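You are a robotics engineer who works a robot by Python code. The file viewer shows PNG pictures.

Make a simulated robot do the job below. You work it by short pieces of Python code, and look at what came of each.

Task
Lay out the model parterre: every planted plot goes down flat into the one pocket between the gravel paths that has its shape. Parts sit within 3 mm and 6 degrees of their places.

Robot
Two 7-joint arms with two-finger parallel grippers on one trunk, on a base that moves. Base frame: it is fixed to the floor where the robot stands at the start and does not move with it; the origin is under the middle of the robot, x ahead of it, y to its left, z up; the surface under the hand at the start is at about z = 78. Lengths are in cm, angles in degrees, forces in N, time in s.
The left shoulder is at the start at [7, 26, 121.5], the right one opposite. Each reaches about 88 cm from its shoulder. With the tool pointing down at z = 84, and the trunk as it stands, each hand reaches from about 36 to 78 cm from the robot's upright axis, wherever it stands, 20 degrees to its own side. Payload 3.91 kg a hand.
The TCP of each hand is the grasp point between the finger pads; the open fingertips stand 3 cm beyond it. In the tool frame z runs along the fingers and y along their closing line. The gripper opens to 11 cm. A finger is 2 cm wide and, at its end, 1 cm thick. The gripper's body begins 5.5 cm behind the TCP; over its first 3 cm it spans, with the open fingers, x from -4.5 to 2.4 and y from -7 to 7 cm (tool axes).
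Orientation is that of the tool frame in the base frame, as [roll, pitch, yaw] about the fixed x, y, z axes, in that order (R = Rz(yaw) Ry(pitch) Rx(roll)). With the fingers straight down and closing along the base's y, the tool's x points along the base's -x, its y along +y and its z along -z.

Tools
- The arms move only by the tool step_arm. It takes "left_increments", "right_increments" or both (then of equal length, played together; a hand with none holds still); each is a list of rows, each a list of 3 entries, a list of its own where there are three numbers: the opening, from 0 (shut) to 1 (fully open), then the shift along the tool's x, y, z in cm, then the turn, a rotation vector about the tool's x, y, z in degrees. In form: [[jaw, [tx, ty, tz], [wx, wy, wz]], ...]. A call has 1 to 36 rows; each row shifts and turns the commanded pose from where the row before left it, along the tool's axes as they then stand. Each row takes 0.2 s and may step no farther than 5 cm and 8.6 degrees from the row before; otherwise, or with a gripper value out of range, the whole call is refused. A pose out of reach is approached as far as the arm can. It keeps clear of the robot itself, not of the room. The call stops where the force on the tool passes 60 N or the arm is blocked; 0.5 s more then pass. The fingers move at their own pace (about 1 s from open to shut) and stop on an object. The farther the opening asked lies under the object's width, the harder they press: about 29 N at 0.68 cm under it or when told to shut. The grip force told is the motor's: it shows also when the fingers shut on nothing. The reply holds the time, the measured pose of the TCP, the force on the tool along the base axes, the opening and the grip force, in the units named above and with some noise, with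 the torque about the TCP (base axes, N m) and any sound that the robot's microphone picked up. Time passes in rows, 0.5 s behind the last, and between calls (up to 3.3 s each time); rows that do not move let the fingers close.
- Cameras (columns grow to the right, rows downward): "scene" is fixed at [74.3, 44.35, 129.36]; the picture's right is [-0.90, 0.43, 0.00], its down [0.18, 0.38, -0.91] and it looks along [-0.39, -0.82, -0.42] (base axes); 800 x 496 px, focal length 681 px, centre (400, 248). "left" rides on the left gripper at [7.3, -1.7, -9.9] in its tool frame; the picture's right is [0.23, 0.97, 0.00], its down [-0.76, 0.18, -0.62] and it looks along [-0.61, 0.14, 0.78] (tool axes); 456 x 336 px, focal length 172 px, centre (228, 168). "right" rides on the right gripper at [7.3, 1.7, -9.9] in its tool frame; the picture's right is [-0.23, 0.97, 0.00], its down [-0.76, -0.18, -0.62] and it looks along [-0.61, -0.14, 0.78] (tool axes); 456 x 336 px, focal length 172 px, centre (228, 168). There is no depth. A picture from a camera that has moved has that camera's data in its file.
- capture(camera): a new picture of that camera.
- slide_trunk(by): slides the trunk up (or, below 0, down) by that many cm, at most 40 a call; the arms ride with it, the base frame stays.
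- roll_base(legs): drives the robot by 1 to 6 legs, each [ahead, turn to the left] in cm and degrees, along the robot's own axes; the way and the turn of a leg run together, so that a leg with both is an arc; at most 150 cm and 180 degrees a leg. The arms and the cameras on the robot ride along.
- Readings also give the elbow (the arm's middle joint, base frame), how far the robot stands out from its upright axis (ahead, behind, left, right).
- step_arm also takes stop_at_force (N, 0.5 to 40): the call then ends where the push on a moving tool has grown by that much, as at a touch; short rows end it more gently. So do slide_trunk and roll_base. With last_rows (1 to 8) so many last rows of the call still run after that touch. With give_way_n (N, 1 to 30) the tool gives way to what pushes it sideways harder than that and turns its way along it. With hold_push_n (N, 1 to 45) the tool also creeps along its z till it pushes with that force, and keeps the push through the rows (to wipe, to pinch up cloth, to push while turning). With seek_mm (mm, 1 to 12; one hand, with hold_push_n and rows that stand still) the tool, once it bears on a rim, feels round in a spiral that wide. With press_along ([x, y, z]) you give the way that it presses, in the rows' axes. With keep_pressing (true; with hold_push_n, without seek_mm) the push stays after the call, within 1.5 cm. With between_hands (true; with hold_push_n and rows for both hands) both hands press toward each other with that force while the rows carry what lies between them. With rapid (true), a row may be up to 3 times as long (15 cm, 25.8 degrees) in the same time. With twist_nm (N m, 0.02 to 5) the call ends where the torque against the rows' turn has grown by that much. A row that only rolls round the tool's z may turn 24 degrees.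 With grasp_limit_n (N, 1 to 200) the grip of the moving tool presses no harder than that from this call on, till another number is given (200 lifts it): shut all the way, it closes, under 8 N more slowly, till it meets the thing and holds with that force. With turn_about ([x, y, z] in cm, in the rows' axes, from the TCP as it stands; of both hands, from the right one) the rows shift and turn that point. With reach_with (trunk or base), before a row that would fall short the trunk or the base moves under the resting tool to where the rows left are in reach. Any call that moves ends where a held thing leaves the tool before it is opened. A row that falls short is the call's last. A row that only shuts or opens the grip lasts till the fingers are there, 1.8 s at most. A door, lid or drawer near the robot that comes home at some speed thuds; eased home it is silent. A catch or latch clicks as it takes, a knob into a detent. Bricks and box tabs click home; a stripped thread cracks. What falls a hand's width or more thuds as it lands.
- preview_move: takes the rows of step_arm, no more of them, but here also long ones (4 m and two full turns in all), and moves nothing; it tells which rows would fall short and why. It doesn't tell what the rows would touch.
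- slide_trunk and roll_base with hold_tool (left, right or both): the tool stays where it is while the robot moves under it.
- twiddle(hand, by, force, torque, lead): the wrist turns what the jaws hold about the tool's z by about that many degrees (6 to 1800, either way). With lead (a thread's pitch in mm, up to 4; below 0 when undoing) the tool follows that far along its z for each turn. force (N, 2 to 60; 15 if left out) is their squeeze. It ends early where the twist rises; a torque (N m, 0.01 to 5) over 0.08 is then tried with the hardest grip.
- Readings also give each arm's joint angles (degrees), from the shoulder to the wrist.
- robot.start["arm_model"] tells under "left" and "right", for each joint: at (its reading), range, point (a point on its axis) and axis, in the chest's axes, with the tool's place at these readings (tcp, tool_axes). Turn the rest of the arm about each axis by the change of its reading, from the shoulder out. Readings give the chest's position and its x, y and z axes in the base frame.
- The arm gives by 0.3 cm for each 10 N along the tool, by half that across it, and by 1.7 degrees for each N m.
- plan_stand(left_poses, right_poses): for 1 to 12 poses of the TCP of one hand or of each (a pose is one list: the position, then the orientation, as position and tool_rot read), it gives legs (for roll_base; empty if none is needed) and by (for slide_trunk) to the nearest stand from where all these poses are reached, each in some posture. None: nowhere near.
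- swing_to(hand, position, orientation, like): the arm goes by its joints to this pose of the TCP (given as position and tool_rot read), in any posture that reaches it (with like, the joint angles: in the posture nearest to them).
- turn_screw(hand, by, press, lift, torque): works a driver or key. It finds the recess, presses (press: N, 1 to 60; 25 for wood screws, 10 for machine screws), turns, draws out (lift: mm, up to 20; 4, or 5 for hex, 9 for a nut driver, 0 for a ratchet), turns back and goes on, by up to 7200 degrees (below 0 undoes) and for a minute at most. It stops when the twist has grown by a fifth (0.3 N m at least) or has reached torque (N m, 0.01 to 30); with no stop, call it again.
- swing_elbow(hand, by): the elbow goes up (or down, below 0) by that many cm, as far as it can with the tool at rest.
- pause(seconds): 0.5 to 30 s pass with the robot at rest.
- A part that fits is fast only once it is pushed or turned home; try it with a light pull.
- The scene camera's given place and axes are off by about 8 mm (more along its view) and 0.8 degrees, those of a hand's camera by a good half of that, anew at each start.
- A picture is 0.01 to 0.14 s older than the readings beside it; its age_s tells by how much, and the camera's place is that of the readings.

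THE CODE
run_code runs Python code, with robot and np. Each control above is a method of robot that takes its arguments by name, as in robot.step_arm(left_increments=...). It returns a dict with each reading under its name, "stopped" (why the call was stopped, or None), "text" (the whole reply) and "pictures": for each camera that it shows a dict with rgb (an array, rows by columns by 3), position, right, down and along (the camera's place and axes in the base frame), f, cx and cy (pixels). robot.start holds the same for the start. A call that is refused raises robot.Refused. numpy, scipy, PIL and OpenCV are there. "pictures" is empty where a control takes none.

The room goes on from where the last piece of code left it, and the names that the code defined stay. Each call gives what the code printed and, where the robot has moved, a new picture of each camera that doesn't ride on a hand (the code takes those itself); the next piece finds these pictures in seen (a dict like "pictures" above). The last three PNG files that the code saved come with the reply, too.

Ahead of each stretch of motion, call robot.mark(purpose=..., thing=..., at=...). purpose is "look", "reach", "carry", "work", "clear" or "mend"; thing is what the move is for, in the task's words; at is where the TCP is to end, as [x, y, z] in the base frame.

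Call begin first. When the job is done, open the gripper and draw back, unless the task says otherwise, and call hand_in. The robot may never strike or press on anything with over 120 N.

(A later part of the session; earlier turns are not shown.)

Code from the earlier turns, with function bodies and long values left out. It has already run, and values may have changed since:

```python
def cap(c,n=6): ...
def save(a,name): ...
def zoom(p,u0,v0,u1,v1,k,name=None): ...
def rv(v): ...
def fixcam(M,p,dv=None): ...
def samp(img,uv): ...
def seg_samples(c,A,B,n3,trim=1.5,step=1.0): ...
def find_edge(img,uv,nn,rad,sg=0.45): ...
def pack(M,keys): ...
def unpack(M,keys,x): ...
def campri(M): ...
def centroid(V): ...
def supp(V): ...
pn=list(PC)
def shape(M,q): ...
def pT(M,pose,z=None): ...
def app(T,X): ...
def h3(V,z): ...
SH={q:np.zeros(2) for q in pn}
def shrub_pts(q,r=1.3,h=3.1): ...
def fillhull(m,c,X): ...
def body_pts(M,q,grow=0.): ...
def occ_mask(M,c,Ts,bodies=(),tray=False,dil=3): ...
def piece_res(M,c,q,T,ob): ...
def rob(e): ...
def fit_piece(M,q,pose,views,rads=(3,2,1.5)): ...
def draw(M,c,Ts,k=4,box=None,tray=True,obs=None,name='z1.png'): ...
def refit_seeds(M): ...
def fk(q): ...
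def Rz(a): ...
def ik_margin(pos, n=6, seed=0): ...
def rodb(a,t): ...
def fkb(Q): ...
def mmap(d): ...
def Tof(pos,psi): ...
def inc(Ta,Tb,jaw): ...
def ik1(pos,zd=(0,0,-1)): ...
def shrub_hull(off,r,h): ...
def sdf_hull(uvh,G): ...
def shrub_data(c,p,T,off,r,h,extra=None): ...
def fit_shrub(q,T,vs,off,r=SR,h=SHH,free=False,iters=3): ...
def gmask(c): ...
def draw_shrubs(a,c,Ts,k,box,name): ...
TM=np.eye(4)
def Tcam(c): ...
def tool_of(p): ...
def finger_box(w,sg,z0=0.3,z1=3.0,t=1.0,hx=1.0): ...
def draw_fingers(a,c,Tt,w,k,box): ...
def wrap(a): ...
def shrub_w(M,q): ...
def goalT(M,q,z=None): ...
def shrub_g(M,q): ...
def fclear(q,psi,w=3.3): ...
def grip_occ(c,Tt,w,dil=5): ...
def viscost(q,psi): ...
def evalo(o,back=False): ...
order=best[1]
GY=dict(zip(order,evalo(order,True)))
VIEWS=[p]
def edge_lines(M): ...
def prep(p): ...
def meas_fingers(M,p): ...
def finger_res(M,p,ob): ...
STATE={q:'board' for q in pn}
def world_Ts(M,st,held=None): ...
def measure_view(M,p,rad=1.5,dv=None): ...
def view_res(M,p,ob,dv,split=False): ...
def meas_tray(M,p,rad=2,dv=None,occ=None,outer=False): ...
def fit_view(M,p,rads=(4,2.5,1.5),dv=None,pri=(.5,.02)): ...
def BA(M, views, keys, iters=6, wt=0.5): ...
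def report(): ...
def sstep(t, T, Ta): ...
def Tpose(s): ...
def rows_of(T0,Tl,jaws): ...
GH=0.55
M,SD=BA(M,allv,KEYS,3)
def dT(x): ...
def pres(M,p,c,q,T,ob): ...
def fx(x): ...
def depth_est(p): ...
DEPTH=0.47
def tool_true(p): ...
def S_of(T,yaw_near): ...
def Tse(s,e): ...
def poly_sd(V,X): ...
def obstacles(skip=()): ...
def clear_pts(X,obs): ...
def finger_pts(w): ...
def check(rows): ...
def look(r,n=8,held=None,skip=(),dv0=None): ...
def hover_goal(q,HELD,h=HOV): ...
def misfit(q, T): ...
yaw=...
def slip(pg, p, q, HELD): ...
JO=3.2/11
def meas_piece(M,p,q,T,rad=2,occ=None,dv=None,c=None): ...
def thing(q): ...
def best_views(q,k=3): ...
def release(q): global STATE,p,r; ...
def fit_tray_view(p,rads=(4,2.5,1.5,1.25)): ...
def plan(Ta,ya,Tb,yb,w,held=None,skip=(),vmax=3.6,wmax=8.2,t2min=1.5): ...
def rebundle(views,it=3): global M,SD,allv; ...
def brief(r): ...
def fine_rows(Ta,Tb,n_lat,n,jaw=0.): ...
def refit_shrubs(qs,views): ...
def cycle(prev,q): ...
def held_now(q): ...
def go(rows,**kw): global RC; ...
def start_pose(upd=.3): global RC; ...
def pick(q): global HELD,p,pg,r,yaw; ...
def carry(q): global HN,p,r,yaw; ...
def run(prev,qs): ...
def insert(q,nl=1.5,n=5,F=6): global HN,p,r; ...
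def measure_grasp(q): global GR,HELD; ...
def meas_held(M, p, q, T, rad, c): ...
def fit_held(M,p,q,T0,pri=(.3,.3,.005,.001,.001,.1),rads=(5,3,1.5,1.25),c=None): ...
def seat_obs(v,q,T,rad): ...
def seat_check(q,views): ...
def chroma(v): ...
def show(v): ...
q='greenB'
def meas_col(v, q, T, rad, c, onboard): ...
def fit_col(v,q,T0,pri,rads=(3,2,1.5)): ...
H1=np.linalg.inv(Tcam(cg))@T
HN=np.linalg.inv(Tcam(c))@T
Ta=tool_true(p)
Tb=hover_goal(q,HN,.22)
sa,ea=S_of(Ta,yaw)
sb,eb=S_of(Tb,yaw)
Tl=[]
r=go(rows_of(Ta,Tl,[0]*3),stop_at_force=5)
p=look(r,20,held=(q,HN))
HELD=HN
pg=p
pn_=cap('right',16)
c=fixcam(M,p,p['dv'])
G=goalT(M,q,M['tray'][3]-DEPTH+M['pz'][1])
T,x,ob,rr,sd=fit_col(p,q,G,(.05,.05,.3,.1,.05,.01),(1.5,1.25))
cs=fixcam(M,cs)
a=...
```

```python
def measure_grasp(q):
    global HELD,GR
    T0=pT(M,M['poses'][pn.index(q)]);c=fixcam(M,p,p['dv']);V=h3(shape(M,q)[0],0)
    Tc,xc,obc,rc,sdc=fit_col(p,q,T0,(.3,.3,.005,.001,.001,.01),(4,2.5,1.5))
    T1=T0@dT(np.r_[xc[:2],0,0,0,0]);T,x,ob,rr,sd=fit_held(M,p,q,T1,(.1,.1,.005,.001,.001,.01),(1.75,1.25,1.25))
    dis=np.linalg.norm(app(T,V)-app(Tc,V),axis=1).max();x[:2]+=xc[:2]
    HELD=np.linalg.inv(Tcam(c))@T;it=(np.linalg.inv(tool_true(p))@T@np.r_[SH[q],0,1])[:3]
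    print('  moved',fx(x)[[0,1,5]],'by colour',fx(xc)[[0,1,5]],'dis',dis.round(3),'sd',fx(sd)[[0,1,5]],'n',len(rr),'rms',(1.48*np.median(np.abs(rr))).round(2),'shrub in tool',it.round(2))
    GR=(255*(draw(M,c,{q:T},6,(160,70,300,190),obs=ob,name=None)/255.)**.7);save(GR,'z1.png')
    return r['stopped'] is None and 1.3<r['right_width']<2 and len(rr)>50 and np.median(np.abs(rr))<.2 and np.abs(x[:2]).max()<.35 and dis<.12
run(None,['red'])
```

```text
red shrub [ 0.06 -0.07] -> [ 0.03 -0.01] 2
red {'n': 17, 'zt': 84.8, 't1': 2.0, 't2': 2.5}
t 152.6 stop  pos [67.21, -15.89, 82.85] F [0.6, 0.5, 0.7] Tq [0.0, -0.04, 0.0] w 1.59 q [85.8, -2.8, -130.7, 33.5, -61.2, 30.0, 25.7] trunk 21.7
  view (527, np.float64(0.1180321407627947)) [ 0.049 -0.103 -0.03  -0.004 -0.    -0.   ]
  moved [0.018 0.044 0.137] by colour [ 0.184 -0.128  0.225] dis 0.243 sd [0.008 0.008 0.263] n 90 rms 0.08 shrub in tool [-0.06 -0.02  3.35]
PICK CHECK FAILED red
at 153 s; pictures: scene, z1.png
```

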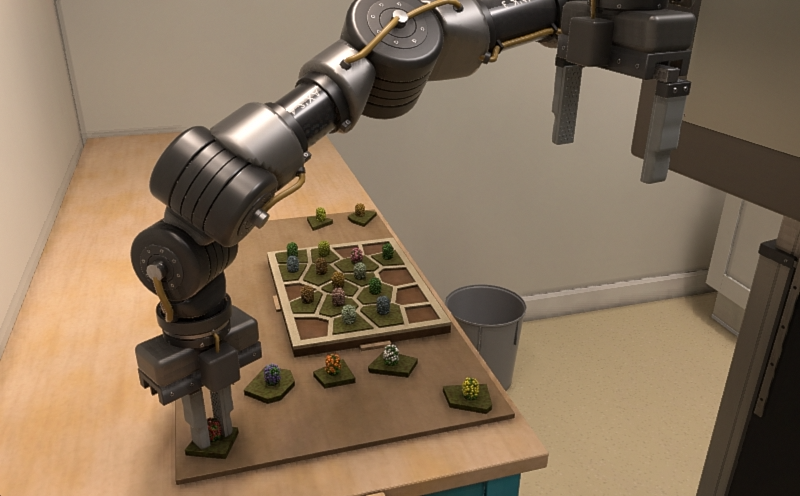

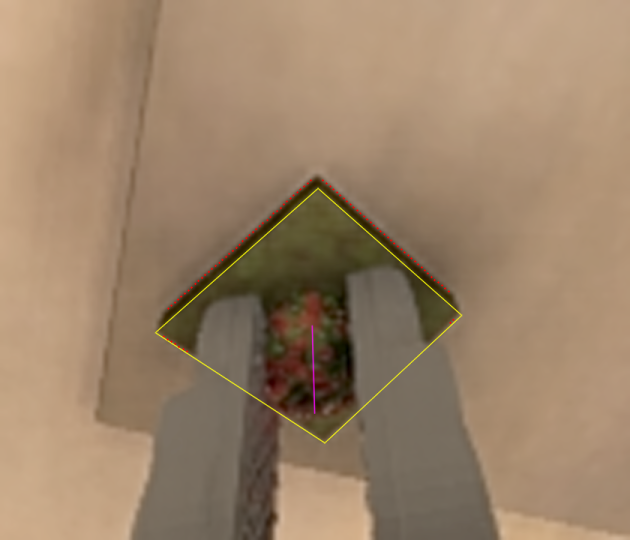

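```python
def meas_col(v,q,T,rad,c,onboard):
    V,tags,cen=shape(M,q);out=[];ch=chroma(v);img=v['rgb'][...,0]
    occ=grip_occ(c,Tcam(c)@np.linalg.inv(TM@dT(M['cam_right'])),v['w'],3);m=np.zeros(occ.shape,np.uint8);fillhull(m,c,app(T,shrub_hull(SH[q],1.05,2.7)));occ|=m>0;n,d=edge_lines(M)
    for i in range(len(V)):
        A,B=V[i],V[(i+1)%len(V)];n3=T[:3,:3]@np.r_[n[tags[i]],0];kind=int((c['position']-app(T,np.r_[A,0]))@n3>0);z=-M['pz'][1]*kind
        r_=seg_samples(c,app(T,np.r_[A,z]),app(T,np.r_[B,z]),n3)
        if r_ is None: continue
        X,uv,nn=r_;s1,g1,ok1=find_edge(ch,uv,nn,rad);s2,g2,ok2=find_edge(img,uv,nn,rad)
        br=ok2&(g2>.25*samp(img,uv+s2[:,None]*nn));s=np.where(br,s2,s1);ok=br|(ok1&(g1>.05));u=uv+s[:,None]*nn;qi=u.astype(int);ok&=~occ[qi[:,1],qi[:,0]]
        out.append(np.c_[u,np.full(len(u),tags[i]),np.full(len(u),kind)][ok])
    return np.vstack(out)
if measure_grasp('red') and carry('red'): print(insert('red'))
```

```text
moved [0.017 0.045 0.138] by colour [0.007 0.057 0.125] dis 0.016 sd [0.008 0.008 0.263] n 90 rms 0.06 shrub in tool [-0.06 -0.02  3.35]
carry {'n': 16, 'zt': 85.68, 't1': 1.0, 't2': 2.5}
t 156.1 stop  pos [36.53, -27.4, 85.13] F [0.7, -1.0, -0.1] Tq [-0.01, 0.03, -0.01] w 1.58 q [94.5, 40.6, -122.4, 132.7, -65.3, -17.1, 44.0] trunk 21.7
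  view (968, np.float64(0.08153877103077474)) [ 0.005 -0.105 -0.059  0.002 -0.     0.   ]
  misfit (array([-0.058,  0.013,  0.493,  0.314, -0.102, -0.077]), -0.017) slip (array([0.001, 0.008, 0.207]), 0.9, 314)
t 157.3 stop  pos [36.54, -27.51, 84.11] F [-0.3, -0.7, 4.7] Tq [0.07, 0.0, -0.01] w 1.58 q [94.1, 39.8, -124.0, 131.5, -64.0, -17.7, 43.3] trunk 21.7
  misfit (array([-0.013, -0.034, -0.432, -0.092,  0.124, -0.102]), 0.006) slip (array([ 0.006,  0.012, -0.072]), 0.9, 314)
True
at 157 s; pictures: scene, z1.png
```

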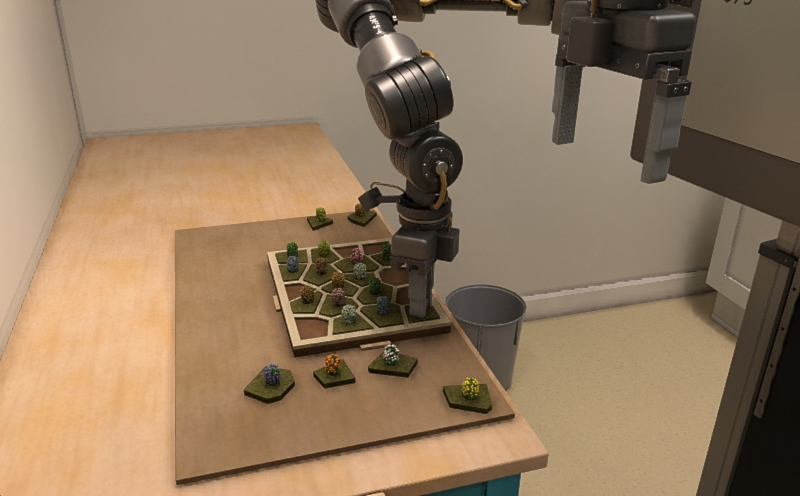

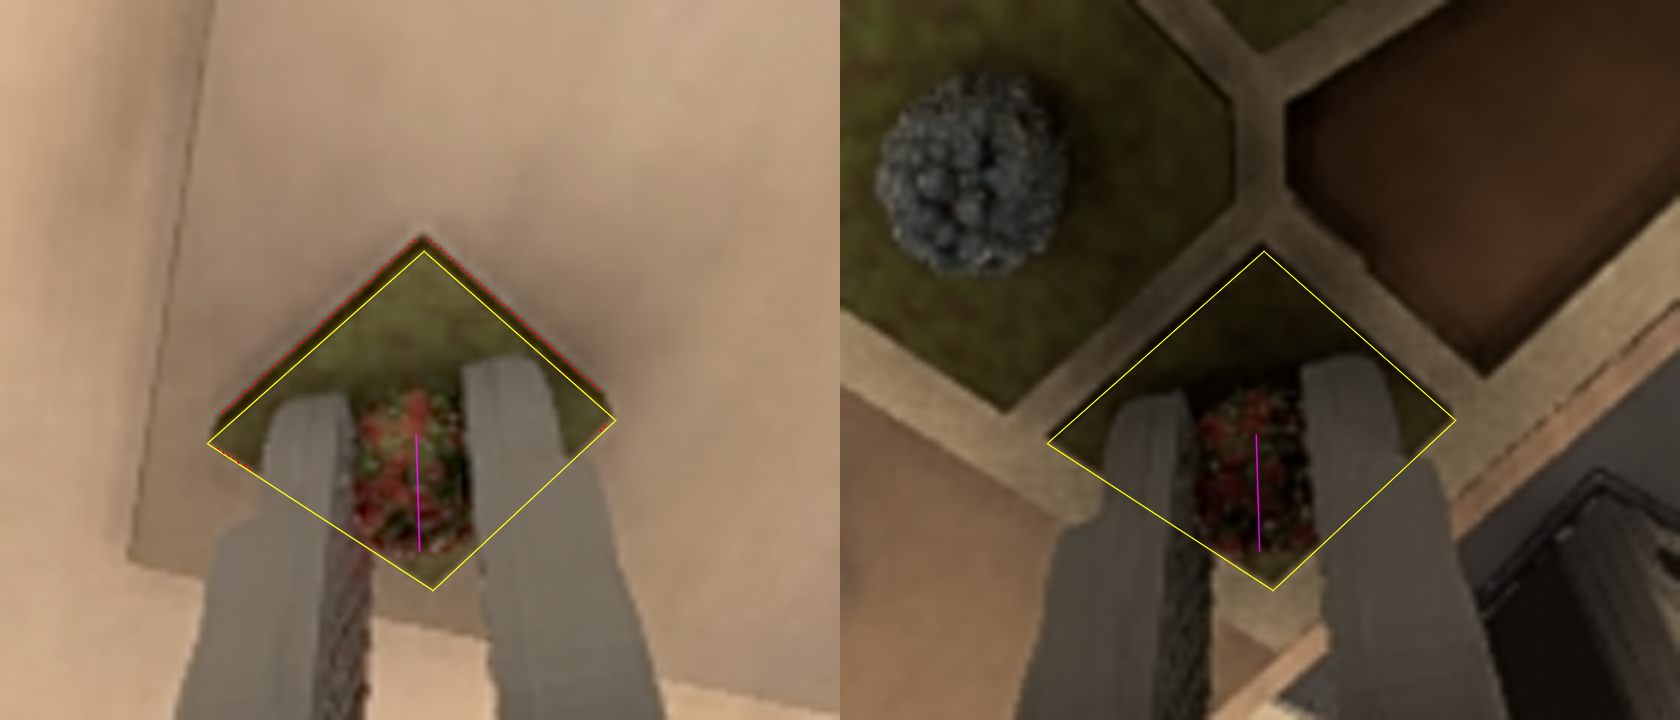

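```python
for z in (83,85,87.5):
    m,qq,ps=ik1(np.r_[shrub_w(M,'yellow')[:2],z-121.5]);_,_,P_,A_=fk(qq);P_=P_+[0,0,121.5]
    F=np.array([[x,y,zz] for x in(30.7,32.7) for y in(-7.7,-9.2) for zz in np.arange(109.9,119,1)])
    print(z,[(P_[i].round(1).tolist(),round(float(np.linalg.norm(F-P_[i],axis=1).min()),1)) for i in (4,5)])
print(r['left_position'])
```

```text
83 [([40.5, -9.9, 109.6], 7.8), ([38.9, -10.3, 102.0], 10.1)]
85 [([40.2, -9.9, 111.6], 7.5), ([38.9, -10.3, 104.0], 8.7)]
87.5 [([39.9, -10.0, 114.2], 7.2), ([38.9, -10.3, 106.5], 7.2)]
[31.64, -2.15, 112.73]
at 157 s; pictures: none, as the robot has not moved
```

```python
q='yellow';release('red');refit_shrubs([q],best_views(q))
Ta=start_pose();Tb=Tpose(np.r_[shrub_w(M,q)+[0,0,GH],GY[q],0]);Tl,info=plan(Ta,yaw,Tb,GY[q],3.2);rows=rows_of(Ta,Tl,[JO]*len(Tl))+[[0.0,[0,0,0],[0,0,0]]];print(info)
u=np.diff(np.r_[0,sstep(np.arange(1,len(rows)+1),7,3)]);lrows=[[1.0,[0,float(12*v),0],[0,0,0]] for v in u]
pv=robot.preview_move(right_increments=rows,left_increments=lrows);print(pv['text'])
if 'fall short' not in pv['text']:
    robot.mark(purpose='reach',thing=thing(q),at=Tb[:3,3].tolist())
    r=go(rows,left_increments=lrows);brief(r);print('left',r['left_position'],r['left_wrist_force']);yaw=GY[q]
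    p=pg=look(r,10,skip=(q,));print('  view',fit_view(M,p,pri=(.12,.003)),p['dv'].round(3));VIEWS.append(p)
    if measure_grasp(q) and carry(q): print(insert(q))
```

```text
released red w 3.15 F [0.1, -0.1, -0.1] None
yellow shrub [0.39 0.02] -> [0.44 0.03] 2
{'n': 13, 'zt': 84.61, 't1': 2.0, 't2': 2.5}
every row is in reach
t 162.4 stop  pos [39.01, -10.07, 82.78] F [-1.1, -0.3, 1.3] Tq [0.0, 0.0, 0.03] w 1.58 q [90.6, 10.5, -117.9, 117.5, -64.7, -11.9, 63.9] trunk 22.1
   ["left joints allow a turn about the tool's z of: [30.0, -310.0]"]
left [31.59, 10.04, 112.61] [0.6, 0.6, 0.5]
  view (27, np.float64(0.10490846943573934)) [ 0.059 -0.085  0.007 -0.001 -0.     0.001]
  moved [ 0.182 -0.044  0.02 ] by colour [ 0.192 -0.031  0.01 ] dis 0.017 sd [0.007 0.009 0.23 ] n 102 rms 0.08 shrub in tool [ 0.01 -0.1   3.49]
carry {'n': 17, 'zt': 85.82, 't1': 1.0, 't2': 2.5}
t 166.1 stop  pos [36.06, -32.68, 85.0] F [-0.2, -0.2, -0.7] Tq [-0.03, 0.03, -0.01] w 1.58 q [95.6, 50.3, -124.4, 132.0, -64.5, -16.9, 115.2] trunk 22.1
  view (723, np.float64(0.18755283952521615)) [ 0.111 -0.018 -0.091 -0.001 -0.    -0.001]
  misfit (array([-0.05 , -0.089,  0.252, -0.035, -0.173, -0.037]), -0.039) slip (array([-0.014, -0.019, -0.325]), 0.89, 779)
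t 167.3 stop  pos [35.98, -32.58, 84.47] F [-0.7, -0.3, 0.8] Tq [-0.01, -0.02, 0.01] w 1.58 q [94.4, 50.0, -124.5, 131.1, -63.9, -17.7, 114.4] trunk 22.1
  misfit (array([-0.006,  0.001, -0.483, -0.046, -0.155,  0.003]), 0.038) slip (array([-0.008, -0.015, -0.406]), 0.9, 779)
True
at 167 s; pictures: scene, z1.png
```

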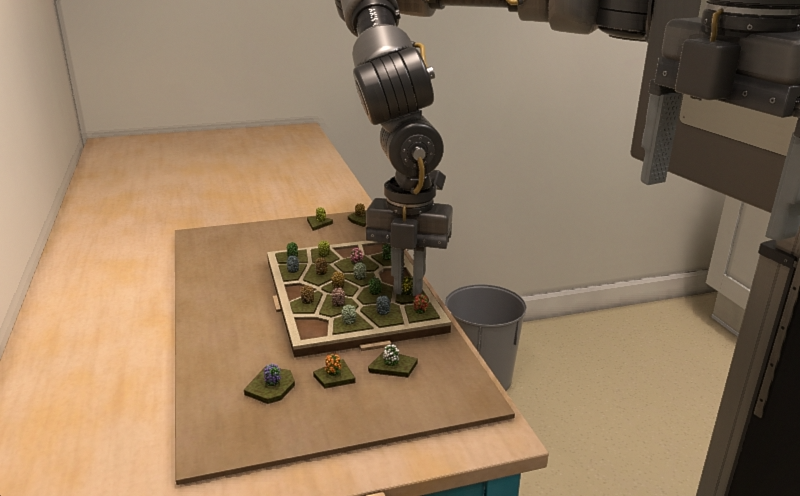

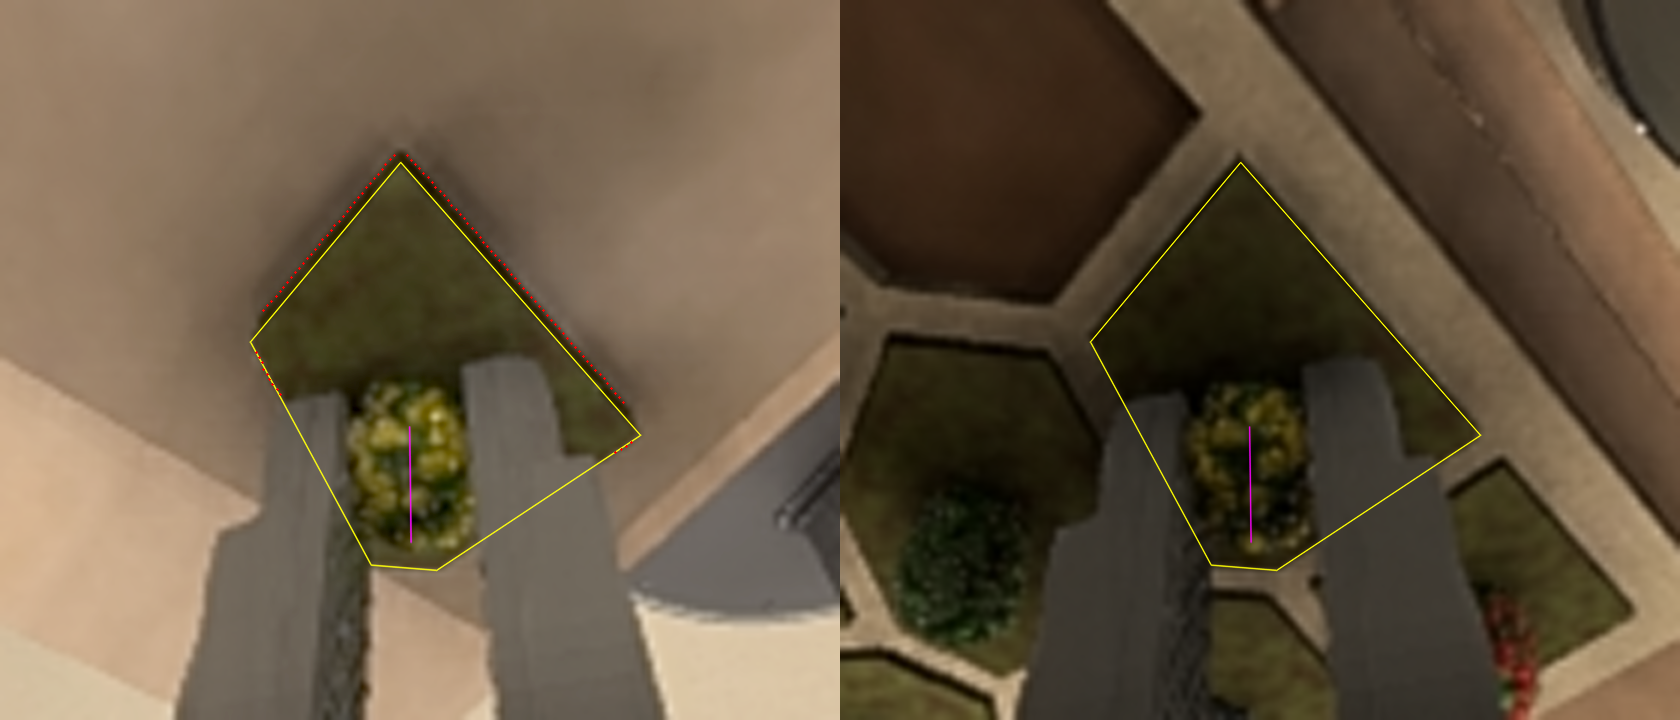

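```python
run('yellow',['white','brownA'])
```

```text
released yellow w 3.18 F [0.1, -0.3, -0.3] None
white shrub [0.16 0.22] -> [0.15 0.22] 4
white {'n': 13, 'zt': 84.5, 't1': 2.5, 't2': 2.5}
t 171.9 stop  pos [44.39, -20.11, 82.98] F [-0.3, 0.4, -0.5] Tq [0.02, 0.0, -0.02] w 1.57 q [92.6, 26.5, -120.1, 113.3, -62.3, -8.7, 83.9] trunk 22.1
  view (973, np.float64(0.12978711949411023)) [ 0.04  -0.068  0.04  -0.001 -0.001 -0.001]
  moved [-0.03  -0.024  0.115] by colour [-0.038 -0.012  0.164] dis 0.017 sd [0.008 0.008 0.236] n 101 rms 0.08 shrub in tool [-0.   -0.01  3.62]
carry {'n': 16, 'zt': 85.95, 't1': 1.5, 't2': 2.5}
t 175.4 stop  pos [33.68, -48.78, 85.15] F [-0.6, -0.2, -0.1] Tq [-0.01, -0.02, 0.0] w 1.57 q [101.3, 78.2, -125.7, 121.5, -67.6, -10.8, 2.2] trunk 22.1
  view (690, np.float64(0.14855813874439316)) [-0.001 -0.051  0.008  0.001  0.     0.   ]
  misfit (array([-0.036,  0.021,  0.316, -0.077, -0.179, -0.454]), -0.011) slip (array([-0.004, -0.009,  0.057]), 0.93, 540)
t 176.8 stop  pos [33.87, -48.82, 84.45] F [0.5, -0.4, 0.3] Tq [0.02, 0.02, 0.0] w 1.57 q [99.9, 77.8, -126.0, 120.6, -66.1, -11.4, 1.0] trunk 22.1
  misfit (array([ 0.   , -0.017, -0.453, -0.061, -0.108,  0.071]), 0.023) slip (array([-0.003, -0.011, -0.088]), 0.92, 540)
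white seated
released white w 3.17 F [0.0, -0.6, 0.0] None
brownA shrub [-0.26 -0.26] -> [-0.25 -0.24] 3
brownA {'n': 13, 'zt': 84.68, 't1': 2.0, 't2': 2.5}
t 181.9 stop  pos [29.99, -64.95, 82.76] F [0.2, 0.8, -0.3] Tq [0.02, -0.02, -0.02] w 1.57 q [97.4, 91.3, -122.7, 95.3, -64.9, -2.4, -76.6] trunk 22.1
  view (389, np.float64(0.10115976131943466)) [ 0.065  0.061 -0.075  0.003 -0.     0.001]
  moved [-0.013 -0.061  0.288] by colour [ 0.001 -0.046  0.087] dis 0.031 sd [0.008 0.009 0.26 ] n 135 rms 0.19 shrub in tool [-0.09 -0.03  3.24]
carry {'n': 24, 'zt': 85.57, 't1': 1.0, 't2': 2.5}
t 187.2 stop  pos [50.74, -30.64, 85.36] F [-0.2, -0.6, 0.2] Tq [0.02, -0.01, 0.02] w 1.57 q [91.6, 40.3, -112.0, 101.1, -69.1, -2.9, 122.6] trunk 22.1
  view (549, np.float64(0.1122904993599928)) [-0.098 -0.064  0.061  0.002 -0.     0.   ]
  misfit (array([-0.168,  0.099,  0.703,  0.278,  0.064,  0.074]), -0.146) slip (array([ 0.042, -0.008, -1.084]), 0.81, 287)
t 188.4 stop  pos [50.83, -30.78, 84.21] F [-0.7, -1.4, 4.4] Tq [0.0, 0.05, 0.05] w 1.57 q [90.2, 40.1, -112.2, 99.7, -68.1, -3.5, 121.3] trunk 22.1
  misfit (array([ 0.002, -0.048, -0.387,  0.151,  0.102,  0.134]), -0.002) slip (array([ 0.026,  0.019, -0.594]), 0.78, 287)
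brownA seated
at 188 s; pictures: scene, z1.png
```

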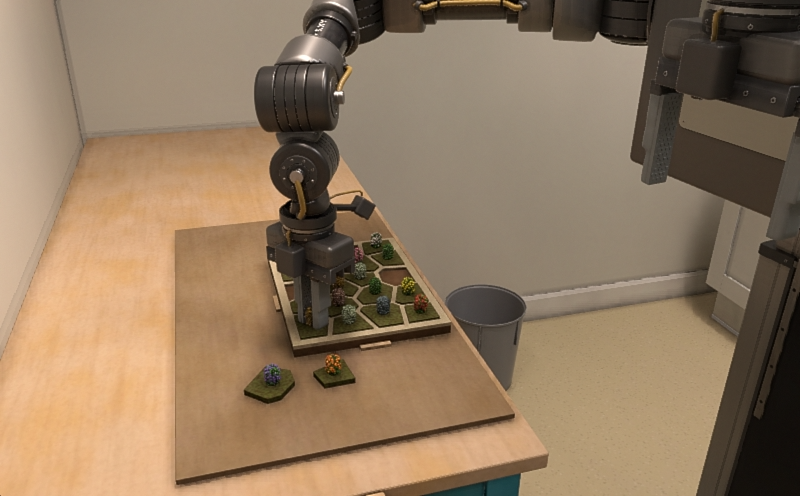

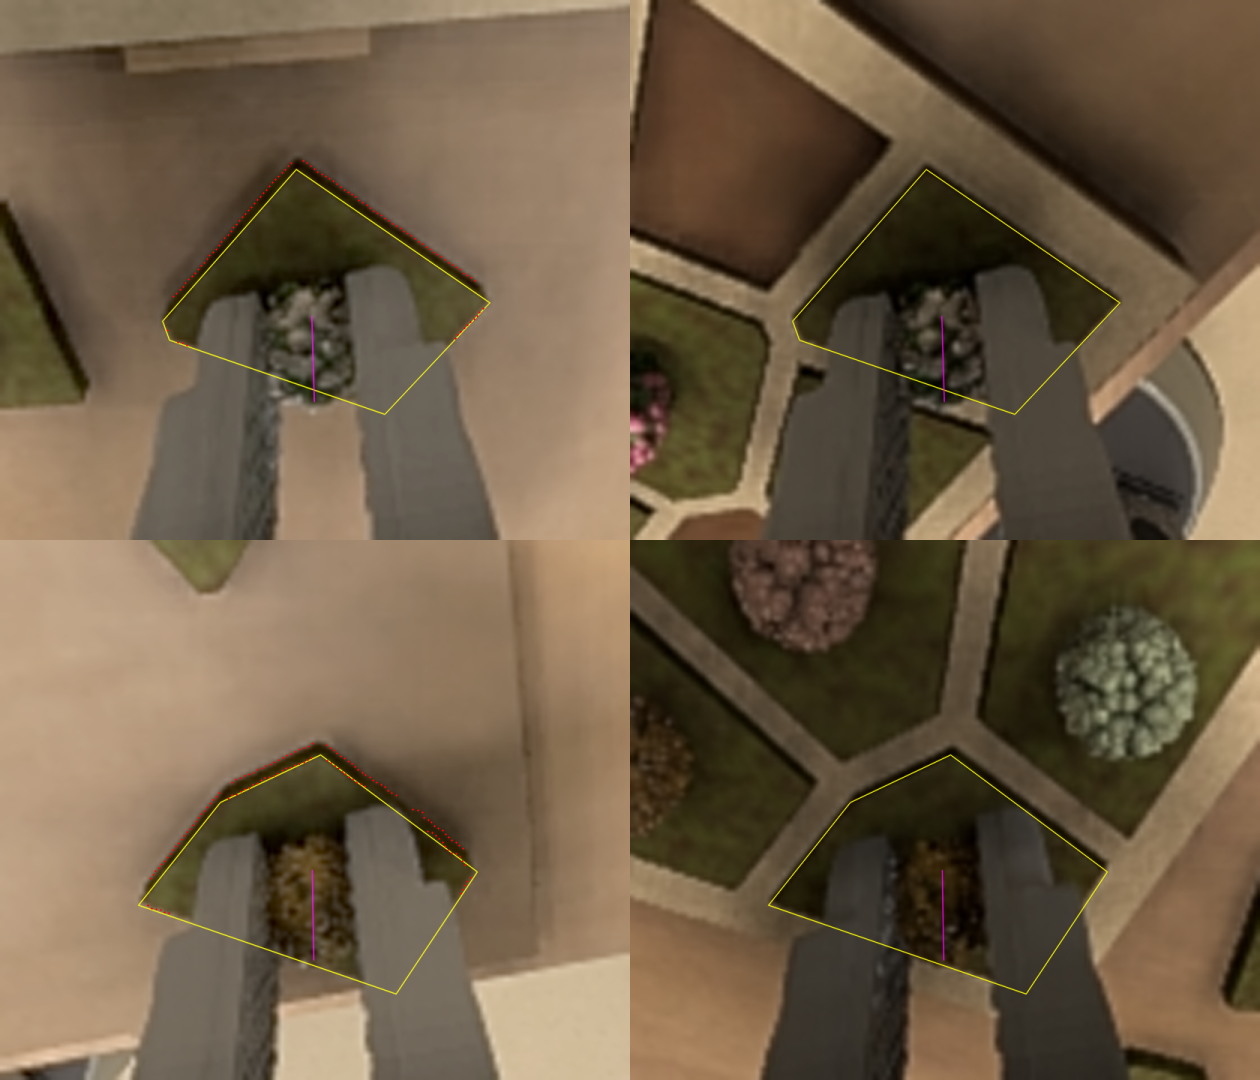

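```python
GH=0.6;run('brownA',['orange','limeA'])
```

```text
released brownA w 3.15 F [-0.5, -1.5, 4.6] None
orange shrub [0.06 0.2 ] -> [0.08 0.15] 4
orange {'n': 12, 'zt': 84.5, 't1': 2.5, 't2': 2.0}
t 192.7 stop  pos [51.56, -21.31, 82.85] F [0.2, 0.2, -0.5] Tq [-0.01, -0.01, 0.01] w 1.6 q [88.5, 26.6, -113.0, 96.2, -66.9, -4.0, 99.4] trunk 22.1
  view (443, np.float64(0.08362712664310751)) [-0.023  0.081  0.093 -0.002  0.001  0.   ]
  moved [-0.03  -0.051  0.004] by colour [-0.045 -0.039  0.017] dis 0.02 sd [0.01  0.008 0.293] n 79 rms 0.1 shrub in tool [-0.06 -0.06  3.41]
carry {'n': 18, 'zt': 85.75, 't1': 1.5, 't2': 2.5}
t 196.6 stop  pos [38.65, -49.76, 85.15] F [0.2, -1.4, -0.7] Tq [0.01, 0.01, -0.02] w 1.6 q [100.1, 73.0, -123.6, 111.9, -66.3, -6.2, -15.0] trunk 22.1
  view (485, np.float64(0.13046175319823664)) [-0.043  0.111 -0.024 -0.001 -0.001  0.001]
  misfit (array([ 0.147, -0.054,  0.431, -0.156,  0.028, -0.251]), -0.095) slip (array([ 0.004, -0.003,  0.163]), 0.91, 250)
t 198.2 stop stopped in row 5 (right hand): the force on the tool changed pos [38.45, -49.81, 84.16] F [1.1, -0.2, 0.7] Tq [-0.01, 0.0, 0.02] w 1.6 q [98.6, 72.8, -123.8, 111.5, -64.9, -7.0, -15.8] trunk 22.3
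  misfit (array([-0.013, -0.011, -0.471, -0.215, -0.149,  0.208]), 0.025) slip (array([ 0.009, -0.006,  0.195]), 0.89, 250)
orange seated
released orange w 3.2 F [0.1, -0.8, -0.3] None
limeA shrub [-0.48  0.18] -> [-0.46  0.07] 4
limeA {'n': 13, 'zt': 84.6, 't1': 2.5, 't2': 2.5}
t 202.8 stop  pos [37.27, -65.96, 82.93] F [0.2, -0.7, 0.4] Tq [-0.01, 0.01, -0.03] w 1.6 q [94.7, 80.0, -121.3, 82.6, -63.7, 4.1, -46.9] trunk 22.3
  view (163, np.float64(0.1390874357642424)) [ 0.     0.     0.    -0.     0.001 -0.   ]
  moved [ 0.022 -0.048  0.18 ] by colour [ 0.011 -0.042  0.119] dis 0.015 sd [0.007 0.011 0.256] n 85 rms 0.08 shrub in tool [-0.05 -0.03  3.62]
carry {'n': 15, 'zt': 85.95, 't1': 1.0, 't2': 2.5}
t 206.3 stop  pos [49.22, -40.52, 85.37] F [-0.3, 0.6, -0.2] Tq [-0.01, 0.06, 0.03] w 1.6 q [91.6, 52.6, -112.2, 98.8, -69.1, -2.0, -2.2] trunk 22.3
  view (461, np.float64(0.13051726028280086)) [-0.171  0.031 -0.037 -0.    -0.003  0.002]
  misfit (array([-0.099,  0.125,  0.447,  0.101, -0.033,  0.166]), -0.121) slip (array([ 0.005, -0.001, -0.121]), 0.97, 498)
t 207.6 stop  pos [49.28, -40.62, 84.43] F [-0.2, 0.3, 1.1] Tq [0.0, 0.02, 0.0] w 1.6 q [92.3, 52.1, -114.7, 98.2, -67.1, -1.6, -2.2] trunk 22.3
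  misfit (array([ 0.013, -0.079, -0.493,  0.276,  0.114, -0.241]), -0.044) slip (array([-0.001,  0.006,  0.016]), 0.97, 498)
limeA seated
at 208 s; pictures: scene, z1.png
```

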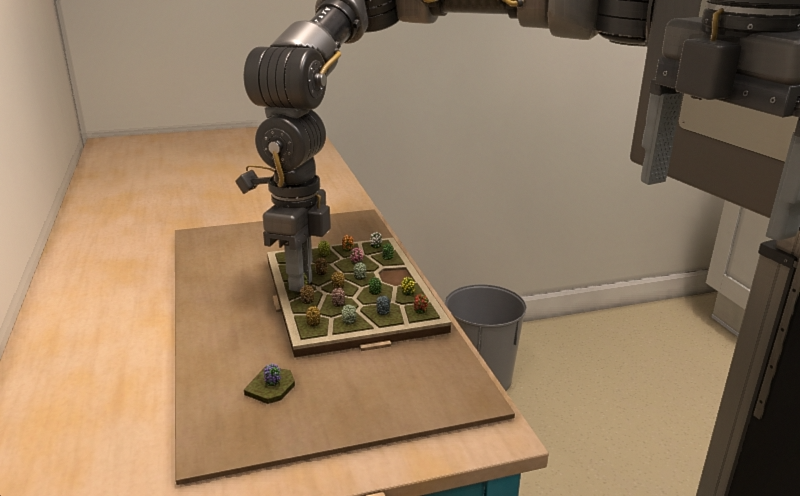

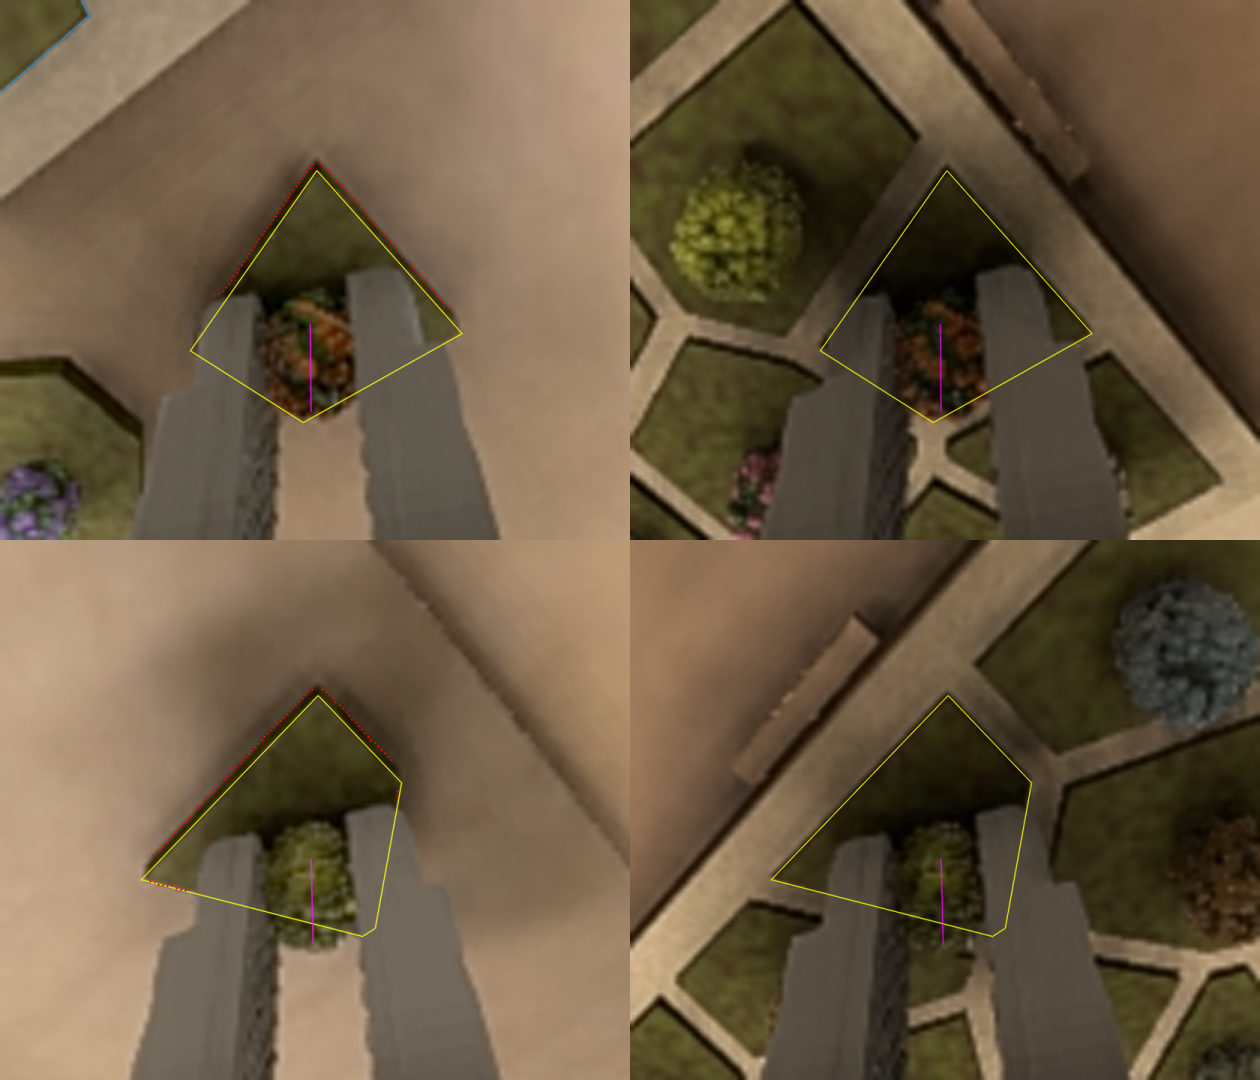

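```python
vs=cap('scene',10);vs['state']=dict(STATE);vs['dv']=np.zeros(6);prep(vs);cs=fixcam(M,vs)
Ts=world_Ts(M,STATE)
a=draw(M,cs,{k:T for k,T in Ts.items() if STATE[k]=='placed'},8,(265,225,460,360),tray=False,name=None);b=np.clip(zoom(cs,265,225,460,360,8),0,255)
save(255*(a/255.)**.7,'z1.png');save(255*(b/255.)**.7,'z2.png')
for q in order:
    if STATE[q]=='placed':print(q,seat_check(q,VIEWS))
```

```text
pink (array([ 0.01, -0.05, -0.  ,  0.08, -0.06,  0.08]), array([0.01, 0.  , 0.  , 0.21, 0.21, 0.11]), 14, 664)
blueA (array([-0.01, -0.04,  0.02, -0.17,  0.3 ,  0.19]), array([0.01, 0.01, 0.01, 0.37, 0.58, 0.17]), 8, 393)
limeB (array([-0.02,  0.04, -0.  ,  0.36,  0.22, -0.01]), array([0.01, 0.01, 0.01, 0.23, 0.36, 0.13]), 12, 440)
mauve (array([ 0.03, -0.02,  0.01, -0.1 , -0.3 ,  0.27]), array([0.01, 0.01, 0.01, 0.57, 0.52, 0.24]), 8, 245)
sageB (array([-0.  ,  0.02,  0.04, -0.25, -0.07, -0.15]), array([0.01, 0.02, 0.02, 0.95, 0.51, 0.28]), 7, 266)
greenC (array([-0.04,  0.02,  0.03,  0.25, -0.32,  0.  ]), array([0.02, 0.01, 0.02, 0.54, 1.22, 0.4 ]), 7, 147)
ochre (array([-0.03, -0.01,  0.  ,  0.32,  0.06, -0.21]), array([0.01, 0.01, 0.01, 0.65, 0.64, 0.24]), 8, 209)
sageA (array([ 0.02,  0.02,  0.  ,  0.27, -0.96, -0.3 ]), array([0.02, 0.03, 0.02, 0.89, 1.2 , 0.5 ]), 6, 85)
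brownC (array([ 0.03, -0.04, -0.  ,  0.12, -0.34, -0.04]), array([0.02, 0.02, 0.01, 0.9 , 0.8 , 0.28]), 8, 142)
brownB (array([ 0.01, -0.05,  0.  , -0.31, -0.48, -0.16]), array([0.01, 0.01, 0.01, 0.38, 0.55, 0.26]), 7, 295)
blueB (array([ 0.01,  0.  ,  0.  ,  0.23, -0.42, -0.07]), array([0.01, 0.01, 0.01, 0.26, 0.59, 0.16]), 8, 270)
greenA (array([-0.06, -0.  ,  0.02, -0.55, -0.11,  0.01]), array([0.01, 0.02, 0.02, 0.8 , 0.72, 0.28]), 4, 166)
greenB (array([-0.01,  0.01, -0.02,  0.84,  0.26, -0.11]), array([0.05, 0.06, 0.08, 2.1 , 2.91, 0.67]), 3, 46)
red (array([-0.02, -0.01, -0.05, -0.34,  0.71,  0.21]), array([0.05, 0.05, 0.17, 3.78, 3.81, 0.75]), 2, 22)
yellow None
white (array([ 0.02, -0.02,  0.02, -0.23, -0.11,  0.25]), array([0.05, 0.04, 0.1 , 1.48, 2.2 , 0.7 ]), 3, 48)
brownA (array([-0.04,  0.01, -0.01,  0.4 , -0.37,  0.22]), array([0.02, 0.03, 0.03, 0.7 , 1.71, 0.4 ]), 3, 115)
orange (array([ 0.  , -0.  ,  0.02, -1.25,  0.42,  0.03]), array([0.06, 0.06, 0.06, 2.3 , 1.82, 0.81]), 1, 35)
at 208 s; pictures: z1.png, z2.png
```

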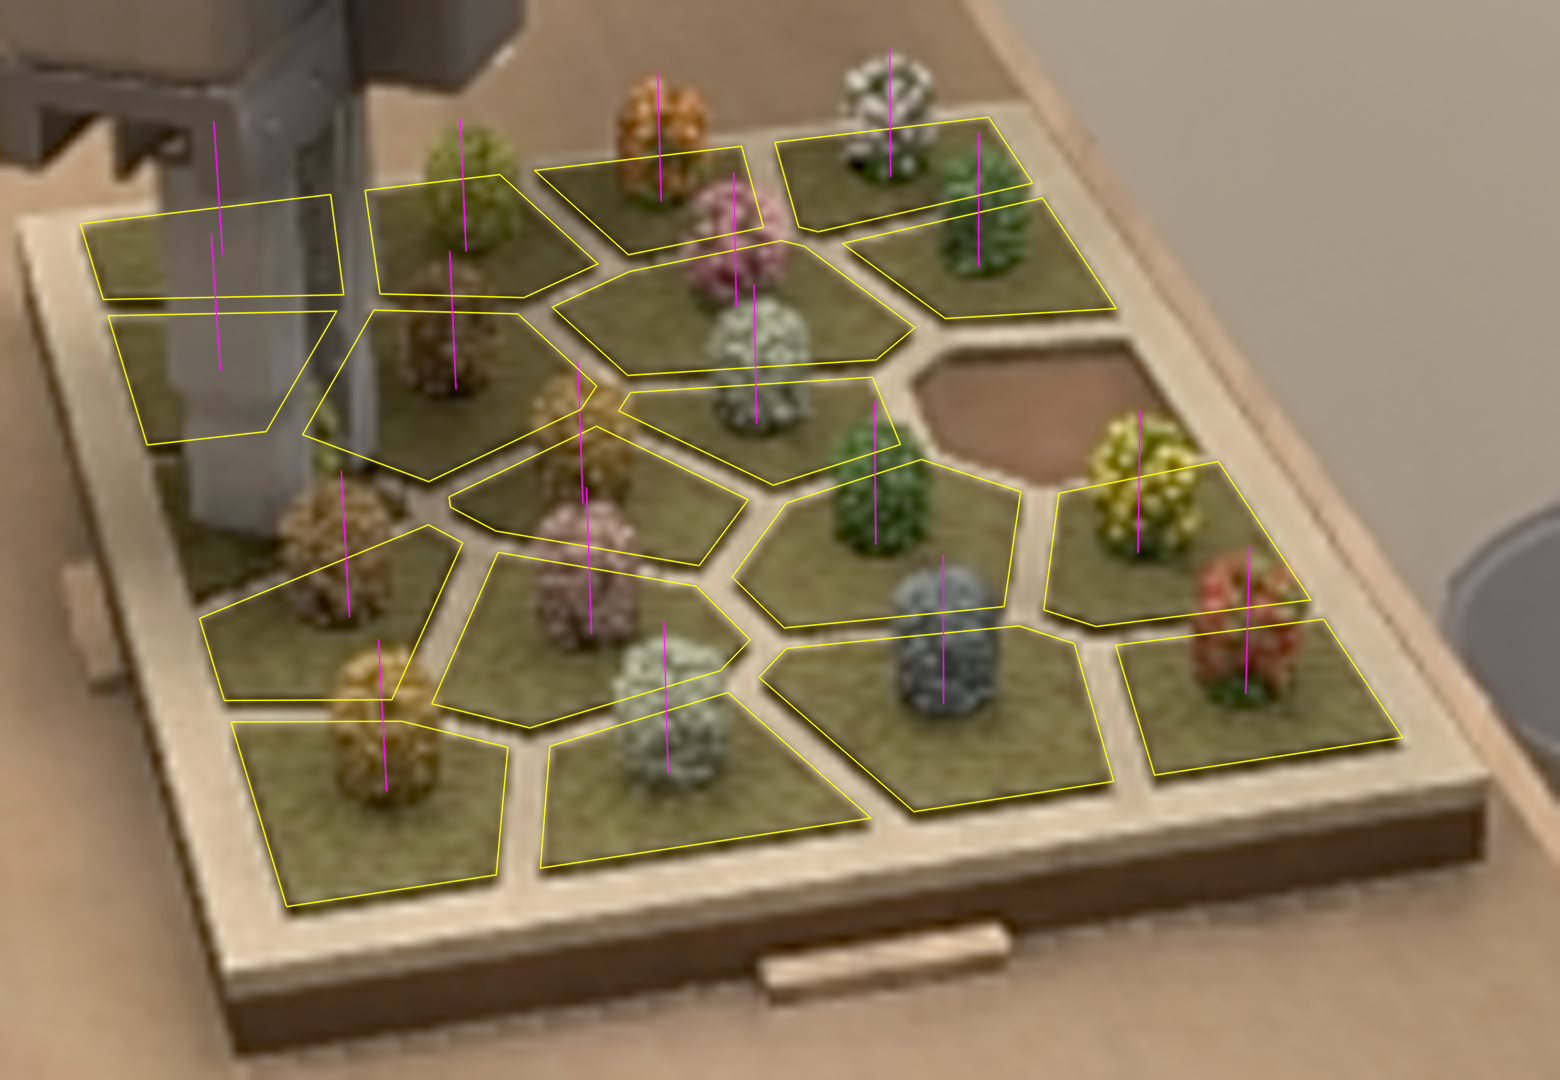

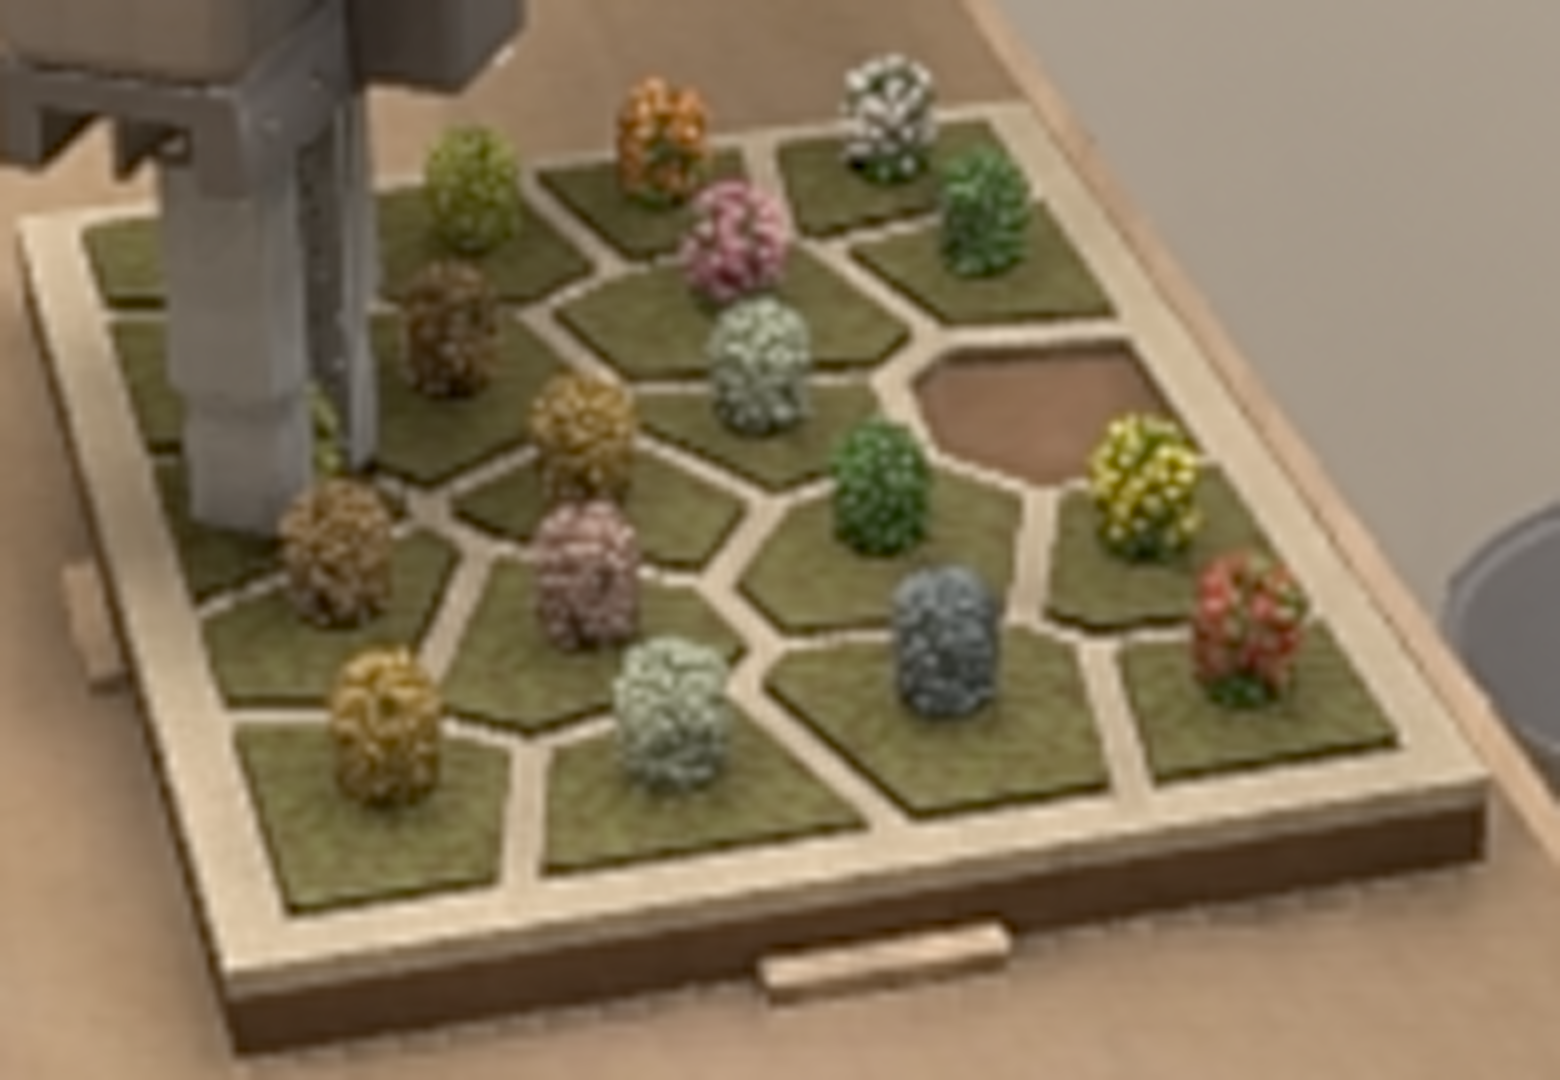

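```python
GH=0.65;run('limeA',['purple'])
```

```text
released limeA w 3.21 F [0.8, 0.0, -0.6] None
purple shrub [ 0.26 -0.03] -> [ 0.21 -0.1 ] 4
purple {'n': 14, 'zt': 84.6, 't1': 2.0, 't2': 2.5}
t 212.4 stop  pos [58.83, -22.3, 83.1] F [0.9, -0.1, 1.1] Tq [-0.01, 0.02, 0.01] w 1.59 q [89.2, 22.0, -113.4, 76.4, -66.6, 4.9, -14.4] trunk 22.3
  view (173, np.float64(0.11296787219469048)) [-0.026 -0.029  0.024  0.001  0.     0.002]
  moved [ 0.101 -0.06  -0.034] by colour [ 0.108 -0.06  -0.227] dis 0.017 sd [0.006 0.009 0.201] n 173 rms 0.22 shrub in tool [-0.06 -0.05  3.68]
carry {'n': 24, 'zt': 86.01, 't1': 1.0, 't2': 2.5}
t 217.4 stop  pos [35.03, -38.7, 85.37] F [0.3, -0.6, -0.7] Tq [0.01, 0.01, 0.05] w 1.59 q [94.8, 63.4, -119.5, 130.8, -69.2, -14.7, 137.1] trunk 22.3
  view (473, np.float64(0.24665190354171718)) [ 0.164  0.133  0.061 -0.011 -0.002  0.003]
  misfit (array([ 0.004,  0.141,  0.436, -0.601, -0.155,  0.333]), -0.101) slip (array([-0.   , -0.009,  0.088]), 0.85, 996)
t 219.1 stop stopped in row 5 (right hand): the force on the tool changed pos [35.15, -38.86, 84.63] F [0.0, 0.2, -0.2] Tq [0.04, 0.01, -0.01] w 1.59 q [93.3, 63.7, -119.5, 129.6, -67.6, -15.6, 135.8] trunk 22.4
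  misfit (array([ 0.124,  0.175, -0.419, -0.347, -0.263, -0.169]), -0.17) slip (array([ 0.007, -0.008,  0.238]), 0.85, 996)
purple seated
at 219 s; pictures: scene, z1.png
```

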